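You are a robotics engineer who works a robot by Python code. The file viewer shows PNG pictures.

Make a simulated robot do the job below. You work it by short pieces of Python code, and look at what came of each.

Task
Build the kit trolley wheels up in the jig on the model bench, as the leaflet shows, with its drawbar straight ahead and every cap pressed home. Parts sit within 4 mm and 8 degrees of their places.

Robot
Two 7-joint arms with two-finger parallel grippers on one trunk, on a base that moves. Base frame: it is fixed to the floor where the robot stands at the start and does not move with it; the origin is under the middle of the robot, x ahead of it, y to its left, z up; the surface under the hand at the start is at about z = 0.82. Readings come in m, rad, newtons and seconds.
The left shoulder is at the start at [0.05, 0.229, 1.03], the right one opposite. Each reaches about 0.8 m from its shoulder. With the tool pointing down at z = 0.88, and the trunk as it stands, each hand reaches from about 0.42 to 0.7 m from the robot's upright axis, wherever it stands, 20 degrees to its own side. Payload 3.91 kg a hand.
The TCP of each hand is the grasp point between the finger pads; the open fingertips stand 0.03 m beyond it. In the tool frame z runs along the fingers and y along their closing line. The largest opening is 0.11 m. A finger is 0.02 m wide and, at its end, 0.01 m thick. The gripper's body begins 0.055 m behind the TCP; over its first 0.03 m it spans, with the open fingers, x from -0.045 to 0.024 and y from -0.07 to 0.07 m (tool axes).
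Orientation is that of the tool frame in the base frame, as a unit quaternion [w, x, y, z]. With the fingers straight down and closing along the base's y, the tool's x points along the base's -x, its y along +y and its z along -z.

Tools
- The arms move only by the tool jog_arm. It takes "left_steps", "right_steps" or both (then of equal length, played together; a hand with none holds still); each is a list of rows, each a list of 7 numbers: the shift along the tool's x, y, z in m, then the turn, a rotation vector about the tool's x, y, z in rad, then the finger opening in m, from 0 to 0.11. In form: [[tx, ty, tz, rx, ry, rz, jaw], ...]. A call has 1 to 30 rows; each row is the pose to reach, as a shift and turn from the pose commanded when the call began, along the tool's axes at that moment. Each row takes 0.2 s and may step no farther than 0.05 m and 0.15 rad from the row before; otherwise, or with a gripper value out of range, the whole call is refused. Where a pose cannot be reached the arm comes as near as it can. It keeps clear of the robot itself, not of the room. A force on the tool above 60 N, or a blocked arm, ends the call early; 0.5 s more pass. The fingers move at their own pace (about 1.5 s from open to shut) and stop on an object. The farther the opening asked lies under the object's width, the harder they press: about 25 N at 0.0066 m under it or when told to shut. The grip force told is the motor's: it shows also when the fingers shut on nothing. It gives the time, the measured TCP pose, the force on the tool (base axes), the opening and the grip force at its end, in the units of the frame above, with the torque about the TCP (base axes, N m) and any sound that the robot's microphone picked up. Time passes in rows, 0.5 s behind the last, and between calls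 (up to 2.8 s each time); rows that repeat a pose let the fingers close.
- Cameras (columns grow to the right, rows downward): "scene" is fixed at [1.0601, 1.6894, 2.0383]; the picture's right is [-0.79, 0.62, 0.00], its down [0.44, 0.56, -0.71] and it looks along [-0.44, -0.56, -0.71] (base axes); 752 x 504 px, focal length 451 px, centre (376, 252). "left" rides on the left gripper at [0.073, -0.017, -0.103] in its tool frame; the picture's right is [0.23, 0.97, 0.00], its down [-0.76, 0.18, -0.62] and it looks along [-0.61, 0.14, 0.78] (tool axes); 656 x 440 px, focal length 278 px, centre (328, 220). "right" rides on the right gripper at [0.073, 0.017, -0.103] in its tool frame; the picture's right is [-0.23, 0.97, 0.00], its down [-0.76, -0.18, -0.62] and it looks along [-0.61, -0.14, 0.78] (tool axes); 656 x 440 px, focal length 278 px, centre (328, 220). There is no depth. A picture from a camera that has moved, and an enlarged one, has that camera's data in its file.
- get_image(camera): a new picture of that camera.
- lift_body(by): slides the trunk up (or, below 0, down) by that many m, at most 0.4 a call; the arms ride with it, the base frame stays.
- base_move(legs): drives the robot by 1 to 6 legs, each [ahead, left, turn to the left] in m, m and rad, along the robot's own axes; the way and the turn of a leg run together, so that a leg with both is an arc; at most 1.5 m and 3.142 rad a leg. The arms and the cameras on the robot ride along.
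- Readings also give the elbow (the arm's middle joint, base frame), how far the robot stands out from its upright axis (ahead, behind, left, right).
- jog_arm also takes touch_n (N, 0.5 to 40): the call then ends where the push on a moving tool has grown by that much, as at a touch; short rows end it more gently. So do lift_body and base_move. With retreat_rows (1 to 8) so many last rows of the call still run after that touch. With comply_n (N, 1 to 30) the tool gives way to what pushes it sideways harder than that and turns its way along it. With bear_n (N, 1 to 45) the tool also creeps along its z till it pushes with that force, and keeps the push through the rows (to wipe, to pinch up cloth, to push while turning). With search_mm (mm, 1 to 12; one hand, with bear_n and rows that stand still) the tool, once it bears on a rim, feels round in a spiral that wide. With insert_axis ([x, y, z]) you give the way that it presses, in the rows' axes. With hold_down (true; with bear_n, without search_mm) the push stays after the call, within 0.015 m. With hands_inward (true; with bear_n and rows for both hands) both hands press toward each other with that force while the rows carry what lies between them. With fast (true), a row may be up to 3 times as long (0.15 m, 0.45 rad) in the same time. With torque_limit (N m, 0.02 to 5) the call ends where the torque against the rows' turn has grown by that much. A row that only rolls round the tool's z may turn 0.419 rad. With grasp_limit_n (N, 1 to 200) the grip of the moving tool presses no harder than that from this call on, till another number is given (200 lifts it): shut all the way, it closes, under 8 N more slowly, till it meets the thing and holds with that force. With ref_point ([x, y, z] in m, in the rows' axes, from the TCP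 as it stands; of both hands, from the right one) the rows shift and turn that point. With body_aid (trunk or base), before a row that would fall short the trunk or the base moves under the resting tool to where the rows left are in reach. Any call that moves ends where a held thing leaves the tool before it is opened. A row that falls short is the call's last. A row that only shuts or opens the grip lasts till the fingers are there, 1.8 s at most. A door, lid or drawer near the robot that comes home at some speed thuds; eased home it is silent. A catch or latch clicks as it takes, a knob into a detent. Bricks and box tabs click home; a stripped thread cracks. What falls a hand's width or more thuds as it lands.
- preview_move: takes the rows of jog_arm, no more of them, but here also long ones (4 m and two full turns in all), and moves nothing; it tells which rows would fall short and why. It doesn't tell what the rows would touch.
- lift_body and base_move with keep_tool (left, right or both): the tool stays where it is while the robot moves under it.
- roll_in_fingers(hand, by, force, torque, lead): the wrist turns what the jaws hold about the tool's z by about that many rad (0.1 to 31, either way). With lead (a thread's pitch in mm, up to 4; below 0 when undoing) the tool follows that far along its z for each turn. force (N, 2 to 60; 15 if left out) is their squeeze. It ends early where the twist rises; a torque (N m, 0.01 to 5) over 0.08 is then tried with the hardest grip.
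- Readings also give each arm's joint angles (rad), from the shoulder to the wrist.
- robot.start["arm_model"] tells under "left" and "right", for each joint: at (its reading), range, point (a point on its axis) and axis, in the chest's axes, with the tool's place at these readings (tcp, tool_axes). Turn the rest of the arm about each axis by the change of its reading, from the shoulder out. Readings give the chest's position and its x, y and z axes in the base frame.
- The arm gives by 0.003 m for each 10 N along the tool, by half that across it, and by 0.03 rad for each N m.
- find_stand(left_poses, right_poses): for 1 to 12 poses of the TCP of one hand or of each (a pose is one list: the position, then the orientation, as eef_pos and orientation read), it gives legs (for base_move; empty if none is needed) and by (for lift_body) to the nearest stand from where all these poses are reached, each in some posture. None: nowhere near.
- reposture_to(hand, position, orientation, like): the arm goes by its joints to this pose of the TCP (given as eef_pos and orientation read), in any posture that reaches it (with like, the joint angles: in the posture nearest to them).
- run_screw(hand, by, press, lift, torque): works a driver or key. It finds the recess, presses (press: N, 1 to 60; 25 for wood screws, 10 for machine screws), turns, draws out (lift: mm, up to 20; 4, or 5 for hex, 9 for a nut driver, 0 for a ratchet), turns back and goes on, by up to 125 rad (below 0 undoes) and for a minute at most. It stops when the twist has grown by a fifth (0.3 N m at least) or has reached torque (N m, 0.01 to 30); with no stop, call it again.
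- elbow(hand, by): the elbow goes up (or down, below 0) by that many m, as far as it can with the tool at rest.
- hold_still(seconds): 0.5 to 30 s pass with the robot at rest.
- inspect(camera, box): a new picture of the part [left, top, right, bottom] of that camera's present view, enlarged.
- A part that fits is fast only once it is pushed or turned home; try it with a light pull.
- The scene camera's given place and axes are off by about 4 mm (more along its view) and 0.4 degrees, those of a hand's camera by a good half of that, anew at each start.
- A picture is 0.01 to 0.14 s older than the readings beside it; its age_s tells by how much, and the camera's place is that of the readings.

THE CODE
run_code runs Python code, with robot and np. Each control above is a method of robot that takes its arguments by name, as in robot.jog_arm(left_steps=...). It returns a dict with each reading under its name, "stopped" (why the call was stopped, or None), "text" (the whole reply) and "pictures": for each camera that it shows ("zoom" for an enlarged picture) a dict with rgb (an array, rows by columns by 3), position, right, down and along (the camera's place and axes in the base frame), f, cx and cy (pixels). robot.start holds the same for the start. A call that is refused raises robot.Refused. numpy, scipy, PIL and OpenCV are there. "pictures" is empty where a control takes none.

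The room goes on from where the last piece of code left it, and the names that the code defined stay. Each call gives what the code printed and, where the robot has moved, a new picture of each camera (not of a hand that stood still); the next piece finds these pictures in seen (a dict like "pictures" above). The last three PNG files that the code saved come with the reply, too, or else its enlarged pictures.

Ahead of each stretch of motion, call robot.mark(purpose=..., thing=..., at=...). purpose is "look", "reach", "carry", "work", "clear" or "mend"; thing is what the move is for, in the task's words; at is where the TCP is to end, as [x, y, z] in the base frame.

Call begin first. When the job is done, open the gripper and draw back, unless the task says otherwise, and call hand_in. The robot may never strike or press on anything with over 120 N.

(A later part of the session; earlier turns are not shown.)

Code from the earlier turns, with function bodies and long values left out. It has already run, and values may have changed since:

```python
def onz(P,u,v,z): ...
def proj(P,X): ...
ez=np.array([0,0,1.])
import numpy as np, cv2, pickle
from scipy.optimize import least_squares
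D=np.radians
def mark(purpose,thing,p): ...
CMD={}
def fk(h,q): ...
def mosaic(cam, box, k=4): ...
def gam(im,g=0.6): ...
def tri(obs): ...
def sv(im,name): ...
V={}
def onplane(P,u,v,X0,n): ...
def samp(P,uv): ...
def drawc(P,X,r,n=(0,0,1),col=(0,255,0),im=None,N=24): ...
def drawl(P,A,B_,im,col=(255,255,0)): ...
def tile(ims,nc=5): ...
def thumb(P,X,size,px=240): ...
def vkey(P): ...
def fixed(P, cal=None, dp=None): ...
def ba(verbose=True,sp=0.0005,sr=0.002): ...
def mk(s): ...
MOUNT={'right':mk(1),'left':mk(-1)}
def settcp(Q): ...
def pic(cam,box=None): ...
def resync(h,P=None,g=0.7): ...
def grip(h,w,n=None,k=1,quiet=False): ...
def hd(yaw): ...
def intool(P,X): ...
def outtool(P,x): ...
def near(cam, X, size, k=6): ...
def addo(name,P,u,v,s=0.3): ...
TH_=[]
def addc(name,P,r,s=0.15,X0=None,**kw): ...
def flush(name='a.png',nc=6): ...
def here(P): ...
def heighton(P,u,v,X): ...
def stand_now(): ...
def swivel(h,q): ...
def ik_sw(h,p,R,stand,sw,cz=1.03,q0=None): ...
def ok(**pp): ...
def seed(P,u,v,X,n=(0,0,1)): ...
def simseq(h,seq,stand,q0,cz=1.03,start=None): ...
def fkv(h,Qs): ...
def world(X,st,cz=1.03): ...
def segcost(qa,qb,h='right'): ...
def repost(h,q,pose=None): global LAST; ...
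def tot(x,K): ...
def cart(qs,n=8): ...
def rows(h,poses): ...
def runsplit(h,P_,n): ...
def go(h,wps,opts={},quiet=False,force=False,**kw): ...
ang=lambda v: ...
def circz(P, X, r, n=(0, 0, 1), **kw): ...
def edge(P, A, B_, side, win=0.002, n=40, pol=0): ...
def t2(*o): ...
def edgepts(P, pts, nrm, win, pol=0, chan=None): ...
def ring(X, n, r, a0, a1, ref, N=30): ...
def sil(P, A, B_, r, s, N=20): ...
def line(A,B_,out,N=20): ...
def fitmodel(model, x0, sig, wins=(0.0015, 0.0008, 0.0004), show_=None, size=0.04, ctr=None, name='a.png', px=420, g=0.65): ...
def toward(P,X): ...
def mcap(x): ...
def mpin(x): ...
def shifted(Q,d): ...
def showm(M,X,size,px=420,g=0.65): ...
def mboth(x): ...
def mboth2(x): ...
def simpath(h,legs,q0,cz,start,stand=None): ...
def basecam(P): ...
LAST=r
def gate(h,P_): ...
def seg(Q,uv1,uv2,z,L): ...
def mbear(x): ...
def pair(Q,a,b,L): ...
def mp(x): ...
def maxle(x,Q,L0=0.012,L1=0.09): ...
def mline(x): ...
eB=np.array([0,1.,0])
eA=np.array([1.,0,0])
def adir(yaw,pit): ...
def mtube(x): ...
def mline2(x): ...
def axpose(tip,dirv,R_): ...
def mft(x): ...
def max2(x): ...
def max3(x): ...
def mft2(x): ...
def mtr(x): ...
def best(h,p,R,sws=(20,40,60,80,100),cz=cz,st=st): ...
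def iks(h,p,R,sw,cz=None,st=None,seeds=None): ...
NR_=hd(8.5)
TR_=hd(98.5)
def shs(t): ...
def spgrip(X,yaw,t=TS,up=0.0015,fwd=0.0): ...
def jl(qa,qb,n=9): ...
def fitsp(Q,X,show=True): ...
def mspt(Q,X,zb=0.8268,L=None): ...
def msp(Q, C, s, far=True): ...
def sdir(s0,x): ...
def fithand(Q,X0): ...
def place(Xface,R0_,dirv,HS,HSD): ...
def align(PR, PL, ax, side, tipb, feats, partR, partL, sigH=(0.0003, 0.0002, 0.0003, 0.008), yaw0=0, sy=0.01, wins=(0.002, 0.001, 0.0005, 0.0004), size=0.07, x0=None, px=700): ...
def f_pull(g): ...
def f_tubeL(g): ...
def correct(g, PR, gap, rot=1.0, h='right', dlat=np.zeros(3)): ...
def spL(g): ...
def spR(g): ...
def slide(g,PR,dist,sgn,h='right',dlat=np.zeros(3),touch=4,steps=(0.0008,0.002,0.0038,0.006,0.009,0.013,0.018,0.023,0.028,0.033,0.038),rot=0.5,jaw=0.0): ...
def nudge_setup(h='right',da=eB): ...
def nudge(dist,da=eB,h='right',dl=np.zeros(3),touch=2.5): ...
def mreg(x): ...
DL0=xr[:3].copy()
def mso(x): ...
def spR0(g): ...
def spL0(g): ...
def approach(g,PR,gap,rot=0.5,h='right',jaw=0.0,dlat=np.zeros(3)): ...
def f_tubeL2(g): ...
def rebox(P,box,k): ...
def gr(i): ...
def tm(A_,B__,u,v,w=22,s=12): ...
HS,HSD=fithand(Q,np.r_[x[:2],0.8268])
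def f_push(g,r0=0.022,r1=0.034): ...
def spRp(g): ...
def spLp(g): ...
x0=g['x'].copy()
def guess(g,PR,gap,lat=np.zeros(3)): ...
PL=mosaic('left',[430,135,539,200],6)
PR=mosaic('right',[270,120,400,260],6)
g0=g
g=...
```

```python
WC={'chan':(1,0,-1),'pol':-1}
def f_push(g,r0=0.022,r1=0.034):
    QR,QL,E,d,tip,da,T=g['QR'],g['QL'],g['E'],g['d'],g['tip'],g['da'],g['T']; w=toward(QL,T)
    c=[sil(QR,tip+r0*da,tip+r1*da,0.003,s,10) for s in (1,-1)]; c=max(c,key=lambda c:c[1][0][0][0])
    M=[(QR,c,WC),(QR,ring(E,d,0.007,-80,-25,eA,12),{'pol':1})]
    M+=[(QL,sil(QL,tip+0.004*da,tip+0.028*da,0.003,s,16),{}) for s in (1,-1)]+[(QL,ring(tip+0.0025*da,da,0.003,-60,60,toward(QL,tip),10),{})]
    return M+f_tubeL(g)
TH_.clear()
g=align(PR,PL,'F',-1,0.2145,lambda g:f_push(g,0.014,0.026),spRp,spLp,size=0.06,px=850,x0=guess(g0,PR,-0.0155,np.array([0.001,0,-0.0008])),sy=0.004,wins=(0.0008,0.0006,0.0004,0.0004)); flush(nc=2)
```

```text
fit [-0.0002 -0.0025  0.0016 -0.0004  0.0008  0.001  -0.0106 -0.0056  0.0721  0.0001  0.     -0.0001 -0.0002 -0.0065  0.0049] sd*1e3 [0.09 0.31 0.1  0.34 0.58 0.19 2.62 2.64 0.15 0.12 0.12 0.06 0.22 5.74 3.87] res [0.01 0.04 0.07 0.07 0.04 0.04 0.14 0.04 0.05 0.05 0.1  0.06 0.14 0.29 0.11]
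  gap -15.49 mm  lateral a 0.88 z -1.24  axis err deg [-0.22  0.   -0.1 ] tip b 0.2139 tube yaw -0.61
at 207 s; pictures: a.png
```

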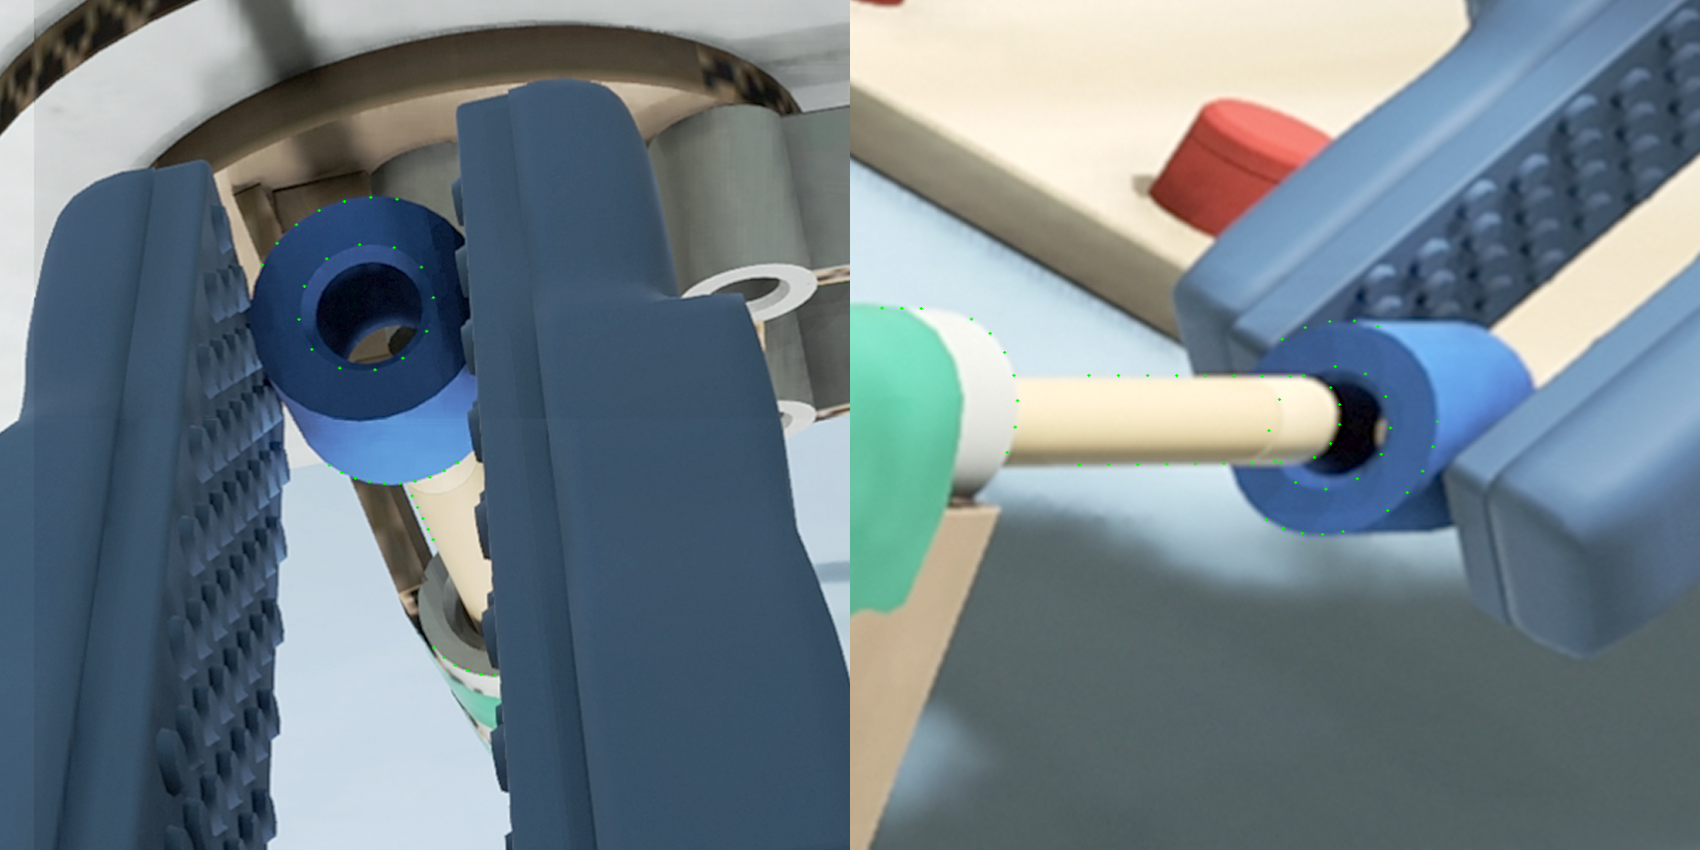

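```python
mark('work','blue spacer',CMD['right'][0]+0.046*eB)
r=slide(g,PR,0.046,1,dlat=np.array([0,0,0.0002]),touch=2.5,steps=(0.0008,0.002,0.0036,0.0054,0.0075,0.011,0.016,0.021,0.026,0.031,0.036,0.040,0.043))
PL=mosaic('left',[400,135,509,200],6); V['sB6l']=PL
PR=mosaic('right',[270,120,400,260],6); V['sB6']=PR
sv(tile([gam(PR['rgb'],0.7),gam(PL['rgb'],0.7)],2),'a.png')
```

```text
t=210.0 stopped: None
  right p [0.662  0.2309 0.908 ] dcmd [ 0.1 -0.   1.8] [ 0.12 -0.05  0.01] F [-0.2 -0.8 -0.2] T [ 0.02  0.04 -0.02] w 0.0142 g 13.8
    elbow [ 0.655 -0.183  1.05 ] q [ 1.04  1.44 -1.03  2.12  1.48 -0.98  0.07] chest z 1.0698
   right joints allow a turn about the tool's z of: [2.793, -2.967]
at 210 s; pictures: scene, right, a.png
```

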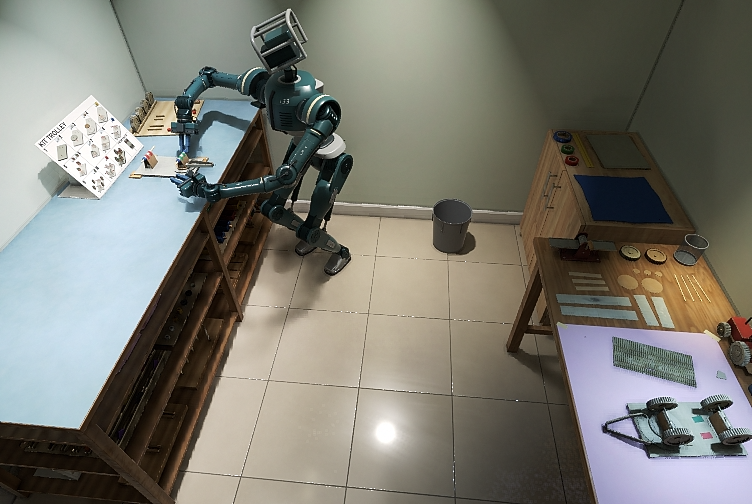

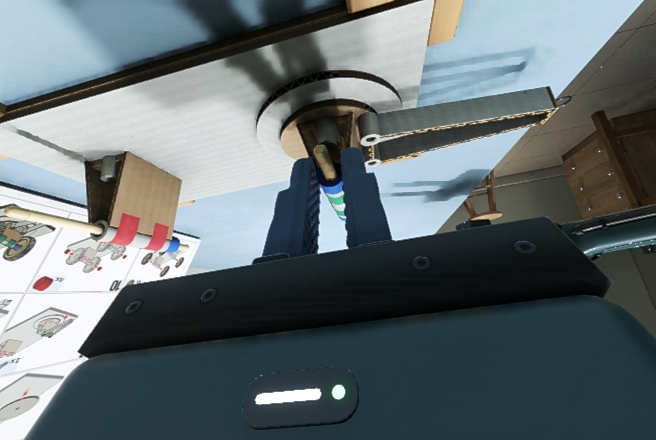

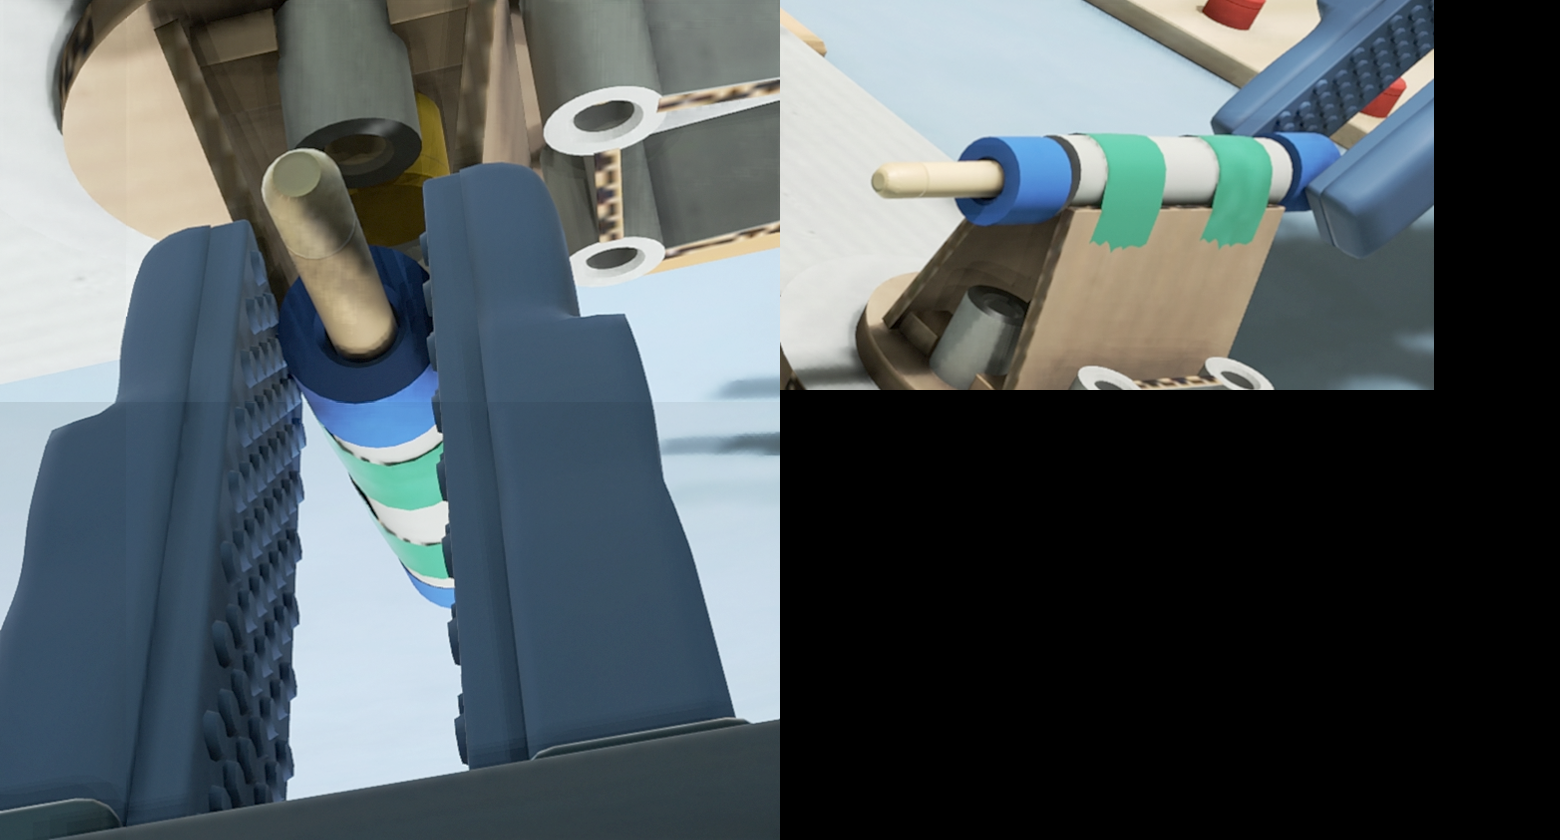

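```python
sv(gam(V['rackB']['rgb'][:, :1400],0.75),'a.png'); sv(gam(V['rackB']['rgb'][:, 1200:],0.75),'b.png'); sv(gam(V['rackC']['rgb'],0.75),'c.png')
```

```text
at 210 s; pictures: a.png, b.png, c.png
```

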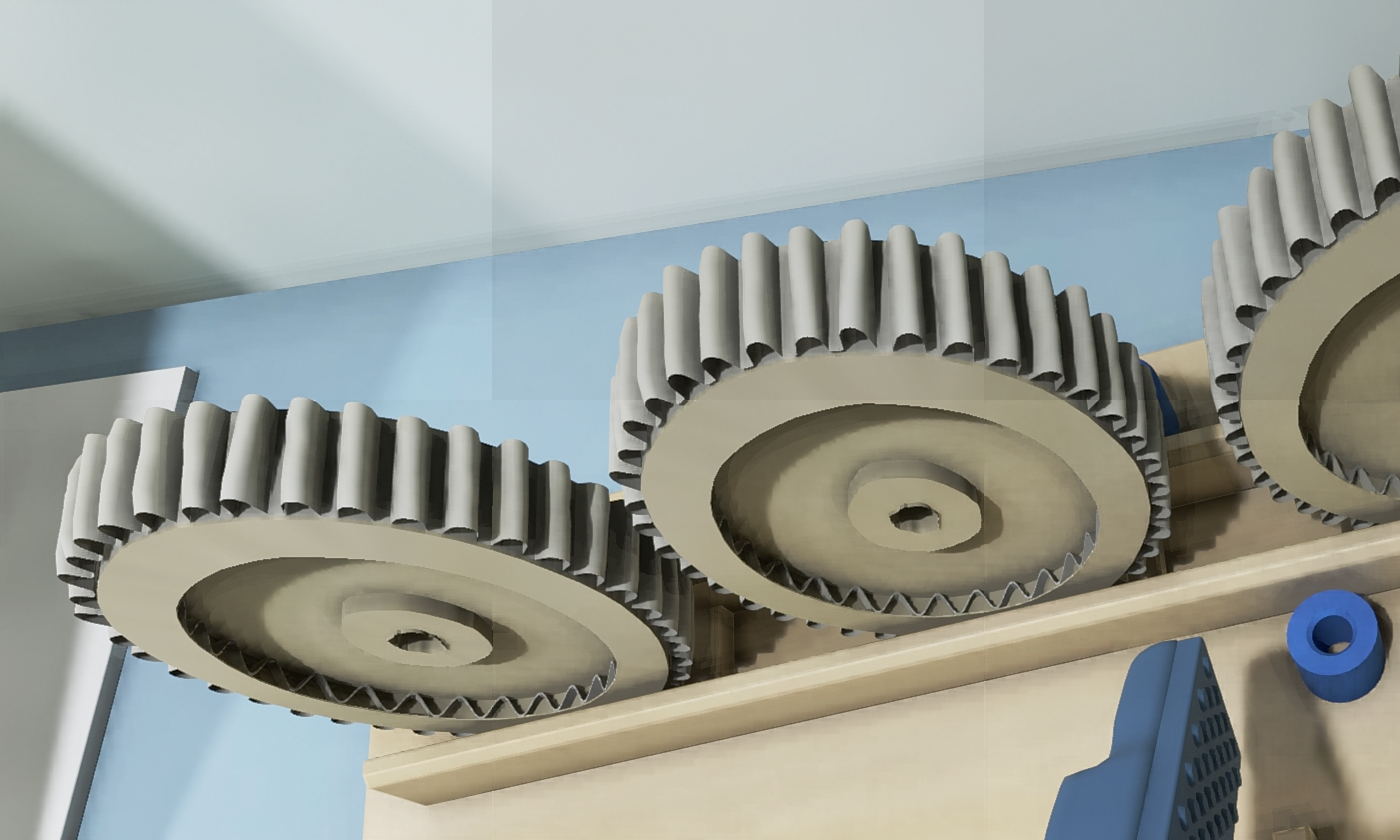

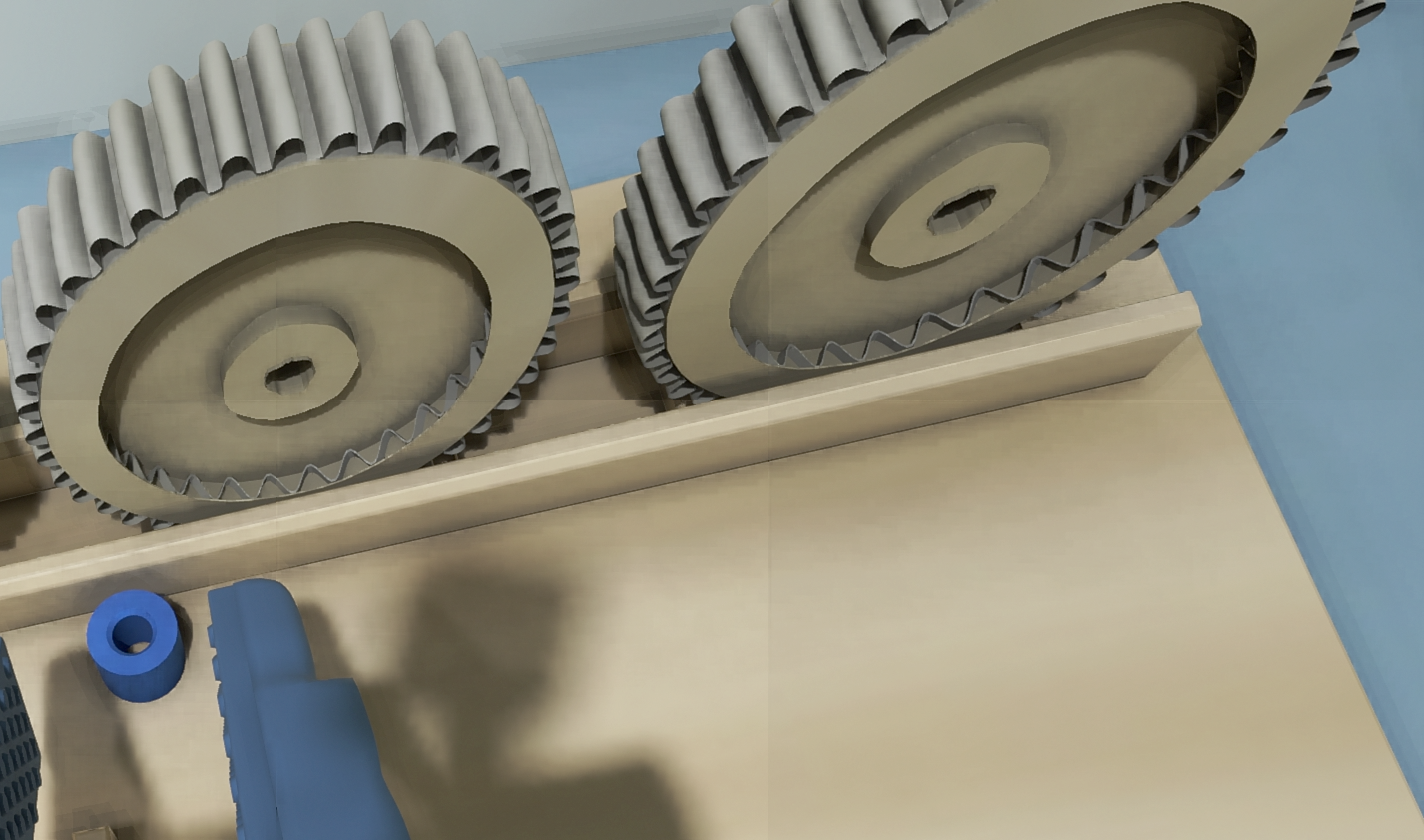

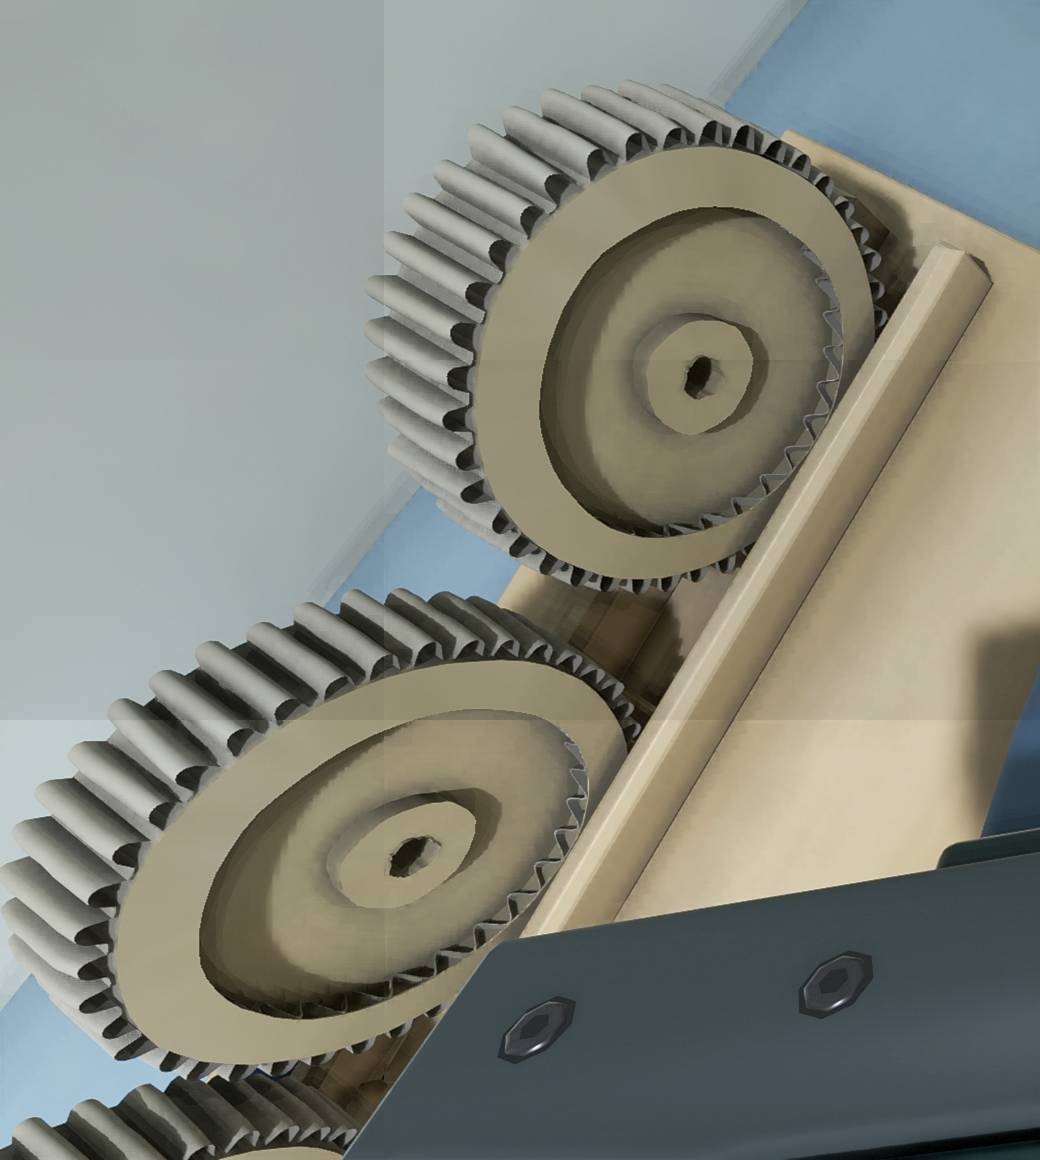

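```python
QA,QB,QC,Q5,Q4=[fixed(V[k]) for k in ('rackA','rackB','rackC','r5','a4w')]
obsW=[[(QB,418,643),(QA,300,1030)],[(QB,916,518),(QA,584,654),(Q5,465,259)],[(QB,1490,375),(QA,866,285),(QC,415,857),(Q5,1089,131),(Q4,696,827)],[(QB,2162,208),(QC,704,377)]]
for o in obsW:
    X,e=tri(o); print(np.round(X,4),'n %.4f t %.4f'%(X@NR_,X@TR_),e)
TH_.clear()
def mwheel(Q,C,s,ro,ri,rb,db,arc=(-100,100)):
    # C: centre of the ring face toward the camera; s: axis away from the camera
    return [(Q,ring(C,s,ri,arc[0],arc[1],ez,40),{}),(Q,ring(C,s,ro,arc[0],arc[1],ez,40),{}),(Q,ring(C+db*s,s,rb,0,350,ez,30),{})]
for i,Qs_ in ((1,(QA,QB)),(2,(QA,QB,QC))):
    X=tri(obsW[i])[0]
    def f(x):
        s=adir(x[3],x[4]); M=[]
        for k,Q in enumerate(Qs_): M+=mwheel(shifted(Q,x[9+3*k:12+3*k]),x[:3],s,*x[5:9])
        return M
    x=fitmodel(f,np.r_[X-0.001*NR_,D(8.5),0,0.035,0.0255,0.009,0.001,np.zeros(3*len(Qs_))],[0.002]*3+[0.02,0.02,0.002,0.002,0.001,0.002]+[0.0007]*(3*len(Qs_)),wins=(0.002,0.001,0.0006))
    print(i,'n %.4f t %.4f z %.4f'%(x[:3]@NR_,x[:3]@TR_,x[2]),np.degrees(x[3:5]),x[5:9]*1000); showm(f(x),x[:3],0.1,560)
flush(nc=3)
```

```text
[ 1.0287 -0.0216  0.8669] n 1.0142 t -0.1734 [0.05, 0.05]
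[ 1.0419 -0.1071  0.8673] n 1.0146 t -0.2599 [0.2, 0.49, 0.61]
[ 1.0544 -0.1926  0.8677] n 1.0144 t -0.3464 [0.08, 0.38, 0.62, 0.45, 0.61]
[ 1.067  -0.2776  0.8682] n 1.0142 t -0.4323 [0.16, 0.16]
  fit [ 1.0403 -0.1074  0.8674  0.1592 -0.0051  0.0351  0.0269  0.0095  0.0018 -0.0001  0.     -0.0002  0.0002  0.      0.0002] sd*1e3 [1.02 0.74 1.2  3.89 6.71 0.27 0.21 0.11 0.19 0.59 0.49 0.53 0.54 0.5  0.51] res [0.09 0.19 0.18 0.07 0.23 0.14]
1 n 1.0130 t -0.2600 z 0.8674 [ 9.12246718 -0.29165181] [35.13342519 26.86601663  9.45847082  1.75765701]
  fit [ 1.053  -0.1926  0.8682  0.1603  0.0145  0.0349  0.0268  0.0094  0.0013  0.0002  0.0002 -0.0003 -0.0001  0.0001  0.0003 -0.     -0.0003 -0.0001] sd*1e3 [0.81 0.43 0.88 2.72 5.4  0.19 0.16 0.07 0.15 0.5  0.46 0.45 0.45 0.43 0.43 0.44 0.58 0.44] res [0.09 0.31 0.12 0.06 0.31 0.1  0.14 0.29 0.15]
2 n 1.0129 t -0.3462 z 0.8682 [9.18672864 0.83009386] [34.88060811 26.84290397  9.41995041  1.33586956]
at 210 s; pictures: a.png
```

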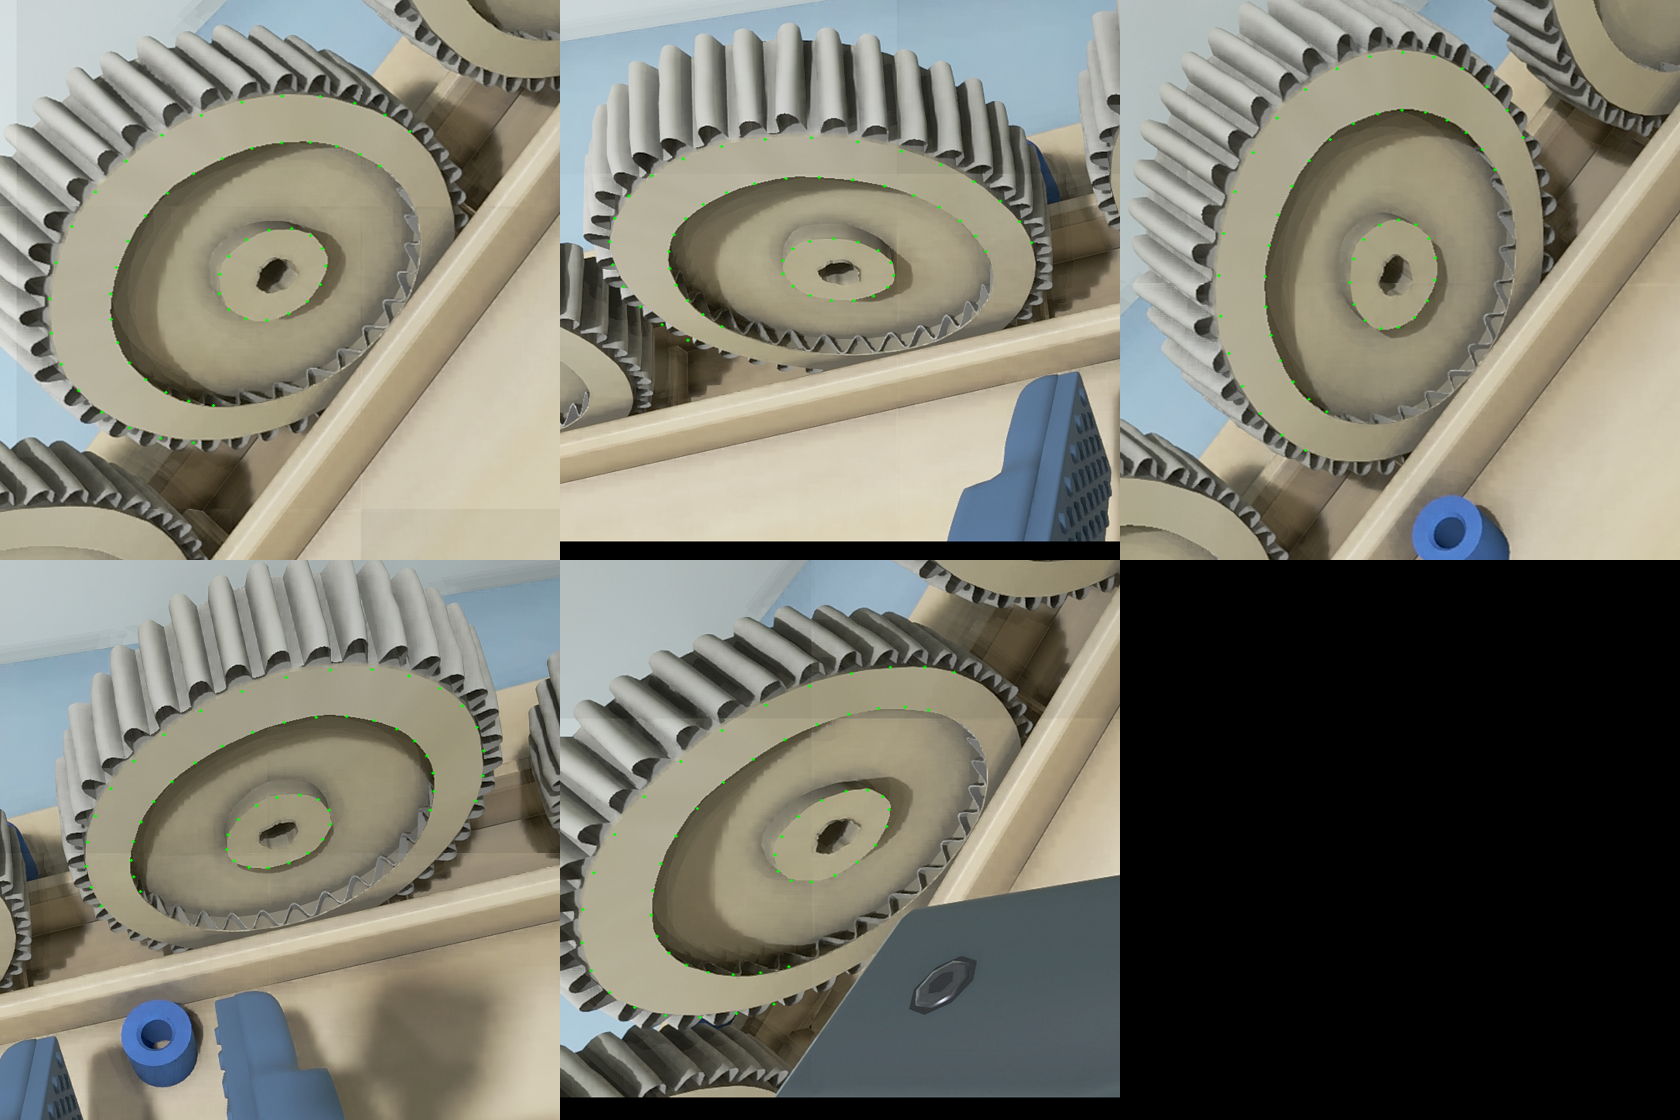

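```python
def wpt(n,t,z): return n*NR_+t*TR_+z*ez
WT=[-0.1734,-0.2599,-0.3464,-0.4326]
C2=wpt(1.0135,WT[1],0.8675)
for uv in [(850,328),(905,338),(958,343),(808,338),(762,344),(714,358),(680,377),(1005,360),(1045,372),(1168,510),(1160,470),(614,474),(634,522)]:
    X=onplane(QB,*uv,C2,NR_); print(uv,'r %.1f'%(np.linalg.norm(X-C2)*1000),end='; ')
print()
# far end of the top lugs
for uv0,uv1 in (((850,328),(856,220)),((905,338),(902,225)),((762,344),(758,233))):
    X=onplane(QB,*uv0,C2,NR_); Y=onz(QB,*uv1,X[2]); print('width',round((Y-X)@NR_*1000,1),end='; ')
C4=wpt(1.0135,WT[3],0.8675); print()
for uv in [(450,335),(448,380),(465,292),(490,250),(600,150),(715,122),(880,262),(885,316),(640,592),(575,585)]:
    X=onplane(QC,*uv,C4,NR_); print(uv,'r %.1f'%(np.linalg.norm(X-C4)*1000),end='; ')
print()
# finger outline from the side of the camera: x=+0.0097 face of the right-hand finger in the picture
Q=fixed(V['sB6']); w=0.0142/2
for uv in [(425,181),(462,172),(500,163),(540,175),(565,230),(580,316),(625,315),(645,400),(665,490),(700,580),(735,715)]:
    X=intool(Q,onplane(Q,*uv,outtool(Q,[0.0097,0,0]),Q['tcp'][1][:,0])); print(uv,'thick %.1f z %.1f'%((X[1]-w)*1000,X[2]*1000))
```

```text
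(850, 328) r 39.2; (905, 338) r 38.0; (958, 343) r 38.4; (808, 338) r 38.0; (762, 344) r 38.2; (714, 358) r 38.2; (680, 377) r 37.9; (1005, 360) r 37.6; (1045, 372) r 38.1; (1168, 510) r 37.8; (1160, 470) r 37.9; (614, 474) r 37.9; (634, 522) r 37.4; 
width 15.0; width 16.3; width 15.9; 
(450, 335) r 39.3; (448, 380) r 38.8; (465, 292) r 39.2; (490, 250) r 38.8; (600, 150) r 38.3; (715, 122) r 38.2; (880, 262) r 37.3; (885, 316) r 36.7; (640, 592) r 37.8; (575, 585) r 38.3; 
(425, 181) thick 0.9 z 29.2
(462, 172) thick 4.2 z 29.3
(500, 163) thick 7.5 z 29.5
(540, 175) thick 10.6 z 25.5
(565, 230) thick 11.6 z 14.9
(580, 316) thick 11.3 z 1.4
(625, 315) thick 14.4 z 0.3
(645, 400) thick 14.3 z -11.0
(665, 490) thick 14.1 z -21.3
(700, 580) thick 14.7 z -30.4
(735, 715) thick 14.7 z -41.7
at 210 s; pictures: none, as the robot has not moved
```

```python
TH_.clear()
def blue(Q,u,v,w):
    im=Q['rgb'].astype(float); m=(im[...,2]>1.9*im[...,0])&(im[...,2]>50); mm=np.zeros_like(m); mm[max(v-w,0):v+w,u-w:u+w]=1; return m&mm
Xd=wpt(1.050,-0.285,0.8268)
def drawsp(T,X,im):
    drawc(T,X+0.012*ez,0.0075,im=im,N=40); drawc(T,X,0.0075,im=im,N=40,col=(255,255,0))
def hullres(x):
    R_=[]
    for Q,pts in ((QB,[(1141,361),(1152,368),(1166,392),(1178,418),(1180,428)]),(Q5,[(660,1),(672,8),(683,26)]),(Q4,[(625,1204),(640,1216),(660,1221)])):
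        X=wpt(x[0],x[1],0.8268); th=np.linspace(0,2*np.pi,60); c=np.stack([np.cos(th),np.sin(th),0*th],1)*0.0075
        uv=np.r_[proj(Q,X+c),proj(Q,X+c+0.012*ez)].astype(np.float32); h_=cv2.convexHull(uv)
        R_+=[cv2.pointPolygonTest(h_,(float(u),float(v)),True) for u,v in pts]
    return np.array(R_)
o=least_squares(hullres,[1.050,-0.285],diff_step=1e-4,x_scale=1e-3); print(o.x,np.round(o.fun,1)); SPD=wpt(*o.x,0.8268); print(SPD)
for Q in (QB,Q5,Q4):
    T=thumb(Q,SPD+0.006*ez,0.04,400); im=gam(T['rgb'],0.7); drawsp(T,SPD,im); TH_.append(im)
for Q,X in ((QB,wpt(1.022,-0.222,0.832)),(Q5,wpt(1.022,-0.222,0.832)),(QA,wpt(1.022,-0.222,0.832)),(QC,wpt(1.022,-0.465,0.832)),(Q4,wpt(1.022,-0.30,0.832)),(Q4,wpt(1.022,-0.39,0.832))):
    T=thumb(Q,X,0.05,400); TH_.append(gam(T['rgb'],0.55))
flush(nc=3)
```

```text
[ 1.05026977 -0.28568675] [-0.1 -0.5 -1.3 -1.1 -0.7  1.5  0.2  0.6 -0.2 -1.8  0.1]
[ 1.08096066 -0.12730897  0.8268    ]
at 210 s; pictures: a.png
```

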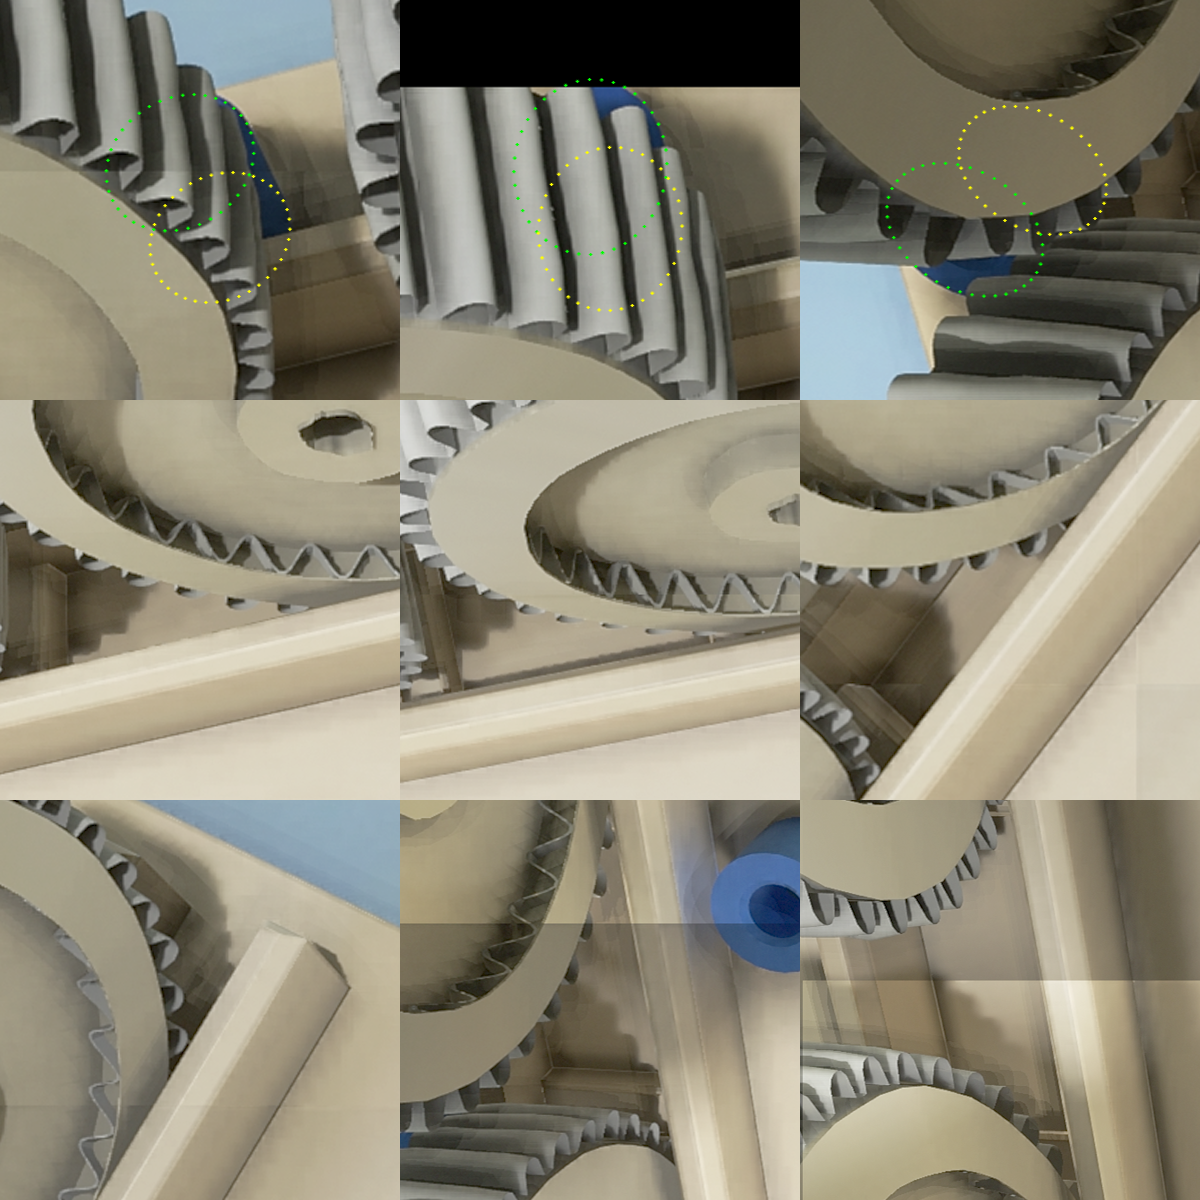

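```python
def boxpts(lo_,hi_,st_):
    ax=[np.linspace(l,h,max(2,int((h-l)/st_)+2)) for l,h in zip(lo_,hi_)]; G=np.stack(np.meshgrid(*ax,indexing='ij'),-1).reshape(-1,3)
    return G[np.any(np.isclose(G,lo_)|np.isclose(G,hi_),1)]
FT1=boxpts([-0.0097,0,0],[0.0097,0.0115,0.0315],0.002); FT1=FT1[~((FT1[:,1]>0.008)&(FT1[:,2]>0.029))]
FT2=boxpts([-0.0105,0,-0.055],[0.0105,0.0147,0],0.003)
BODY=np.r_[boxpts([-0.045,-0.07,-0.085],[0.024,0.07,-0.055],0.005),boxpts([-0.05,-0.07,-0.11],[0.03,0.07,-0.085],0.008)]
th=np.linspace(0,2*np.pi,24); BODY=np.r_[BODY,np.array([[0.048*np.cos(a),0.048*np.sin(a),z] for a in th for z in np.arange(-0.22,-0.1,0.015)])]
def campts(h):
    off,Mt=MOUNT[h]; return off+boxpts([-0.021,-0.02,-0.036],[0.021,0.02,0.004],0.006)@Mt.T
CAMP={h:campts(h) for h in ('left','right')}
def handpts(w,h='right'):
    F=np.r_[FT1,FT2]+[0,w/2,0]; return {'f+':F,'f-':F*[1,-1,1],'body':BODY,'cam':CAMP[h]}
def sdbox(P,lo_,hi_):
    d=np.maximum(np.array(lo_)-P,P-np.array(hi_)); return np.linalg.norm(np.maximum(d,0),axis=1)+np.minimum(d.max(1),0)
def sdcyl(P,C,ax,r,hl):
    v=P-C; a=v@ax; d=np.stack([np.linalg.norm(v-a[:,None]*ax,axis=1)-r,np.abs(a)-hl],1); return np.linalg.norm(np.maximum(d,0),axis=1)+np.minimum(d.max(1),0)
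NT=np.stack([NR_,TR_,ez],1)
def rackobs(slots):
    O={'front rail':lambda P:sdbox(P@NT,[1.0062,-0.472,0.8],[1.0106,-0.135,0.8422]),'rear rail':lambda P:sdbox(P@NT,[1.033,-0.472,0.8],[1.0378,-0.135,0.8422]),
       'back wall':lambda P:1.135-P[:,0],'side wall':lambda P:P[:,1]+0.395,'small rails':lambda P:sdbox(P@NT,[0.905,-0.31,0.8],[0.965,-0.165,0.8385]),
       'combs':lambda P:sdbox(P,[0.79,-0.345,0.8],[0.87,-0.2,0.846])}
    for i in slots: O['w%d'%(i+1)]=(lambda i:lambda P:sdcyl(P,wpt(1.022,WT[i],0.8675),NR_,0.0385,0.0092))(i)
    return O
def clear(p,R,w,O,h='right',verbose=False):
    o=[]
    for k,Pp in handpts(w,h).items():
        Pw=p+Pp@R.T
        for n,f in O.items(): o.append((f(Pw).min(),k,n))
        if k in('body','cam'): o.append((Pw[:,2].min()-0.8268,k,'tray'))
    o.sort()
    if verbose: print('   ',[(round(d*1000,1),k,n) for d,k,n in o[:4]])
    return o[0][0]
SHO=world(fk('right',np.array(LAST['right_joint angles']))[2][1],stand_now(),1.07); print(SHO)
def reach(p,R): return np.linalg.norm(p-0.19*R[:,2]-SHO)
for slots in ((0,2,3),(2,3)):
    O=rackobs(slots); res=[]
    for yaw in range(-35,11,5):
        for t in (40,43,46,49,52,55):
            for fwd,up in ((0,0.002),(0.002,0.002),(0,0.004),(0.002,0.004),(0.003,0.003)):
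                p,R=spgrip(SPD,yaw,t,up,fwd)
                if reach(p,R)<0.592: res.append((clear(p,R,0.021,O),yaw,t,fwd,up,round(reach(p,R),3)))
    res.sort(reverse=True); print(slots)
    for x in res[:6]: print(np.round(x,4)); clear(*spgrip(SPD,x[1],x[2],x[4],x[3]),0.021,O,verbose=True)
```

```text
[ 0.37437735 -0.05384735  1.07      ]
(0, 2, 3)
[ 0.0003 -5.     40.      0.002   0.004   0.581 ]
    [(np.float64(0.3), 'f+', 'rear rail'), (np.float64(1.0), 'f+', 'w3'), (np.float64(3.2), 'body', 'w1'), (np.float64(5.4), 'f-', 'rear rail')]
[ 0.    -5.    40.     0.003  0.003  0.582]
    [(np.float64(0.0), 'f+', 'rear rail'), (np.float64(0.9), 'f+', 'w3'), (np.float64(2.2), 'body', 'w1'), (np.float64(5.5), 'f-', 'rear rail')]
[-0.0002  0.     40.      0.      0.004   0.579 ]
    [(np.float64(-0.2), 'f+', 'w3'), (np.float64(0.1), 'f+', 'rear rail'), (np.float64(3.0), 'f-', 'rear rail'), (np.float64(10.1), 'body', 'w1')]
[-0.0002  0.     40.      0.002   0.002   0.582 ]
    [(np.float64(-0.2), 'f+', 'w3'), (np.float64(-0.1), 'f+', 'rear rail'), (np.float64(3.4), 'f-', 'rear rail'), (np.float64(8.2), 'body', 'w3')]
[-0.0002 -5.     43.      0.002   0.004   0.572 ]
    [(np.float64(-0.2), 'f+', 'rear rail'), (np.float64(1.0), 'f+', 'w3'), (np.float64(3.0), 'body', 'w1'), (np.float64(4.4), 'f-', 'rear rail')]
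[-0.0002  0.     43.      0.002   0.004   0.573 ]
    [(np.float64(-0.2), 'f+', 'w3'), (np.float64(0.2), 'f+', 'rear rail'), (np.float64(3.6), 'f-', 'rear rail'), (np.float64(9.2), 'body', 'w1')]
(2, 3)
[ 0.0003 -5.     40.      0.002   0.004   0.581 ]
    [(np.float64(0.3), 'f+', 'rear rail'), (np.float64(1.0), 'f+', 'w3'), (np.float64(5.4), 'f-', 'rear rail'), (np.float64(12.7), 'body', 'w3')]
[ 0.    -5.    40.     0.003  0.003  0.582]
    [(np.float64(0.0), 'f+', 'rear rail'), (np.float64(0.9), 'f+', 'w3'), (np.float64(5.5), 'f-', 'rear rail'), (np.float64(11.3), 'body', 'w3')]
[-0.0002  0.     40.      0.      0.004   0.579 ]
    [(np.float64(-0.2), 'f+', 'w3'), (np.float64(0.1), 'f+', 'rear rail'), (np.float64(3.0), 'f-', 'rear rail'), (np.float64(10.8), 'body', 'w3')]
[-0.0002  0.     40.      0.002   0.002   0.582 ]
    [(np.float64(-0.2), 'f+', 'w3'), (np.float64(-0.1), 'f+', 'rear rail'), (np.float64(3.4), 'f-', 'rear rail'), (np.float64(8.2), 'body', 'w3')]
[-0.0002 -5.     43.      0.002   0.004   0.572 ]
    [(np.float64(-0.2), 'f+', 'rear rail'), (np.float64(1.0), 'f+', 'w3'), (np.float64(4.4), 'f-', 'rear rail'), (np.float64(14.4), 'body', 'w3')]
[-0.0002  0.     43.      0.002   0.004   0.573 ]
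    [(np.float64(-0.2), 'f+', 'w3'), (np.float64(0.2), 'f+', 'rear rail'), (np.float64(3.6), 'f-', 'rear rail'), (np.float64(10.7), 'body', 'w3')]
at 210 s; pictures: none, as the robot has not moved
```

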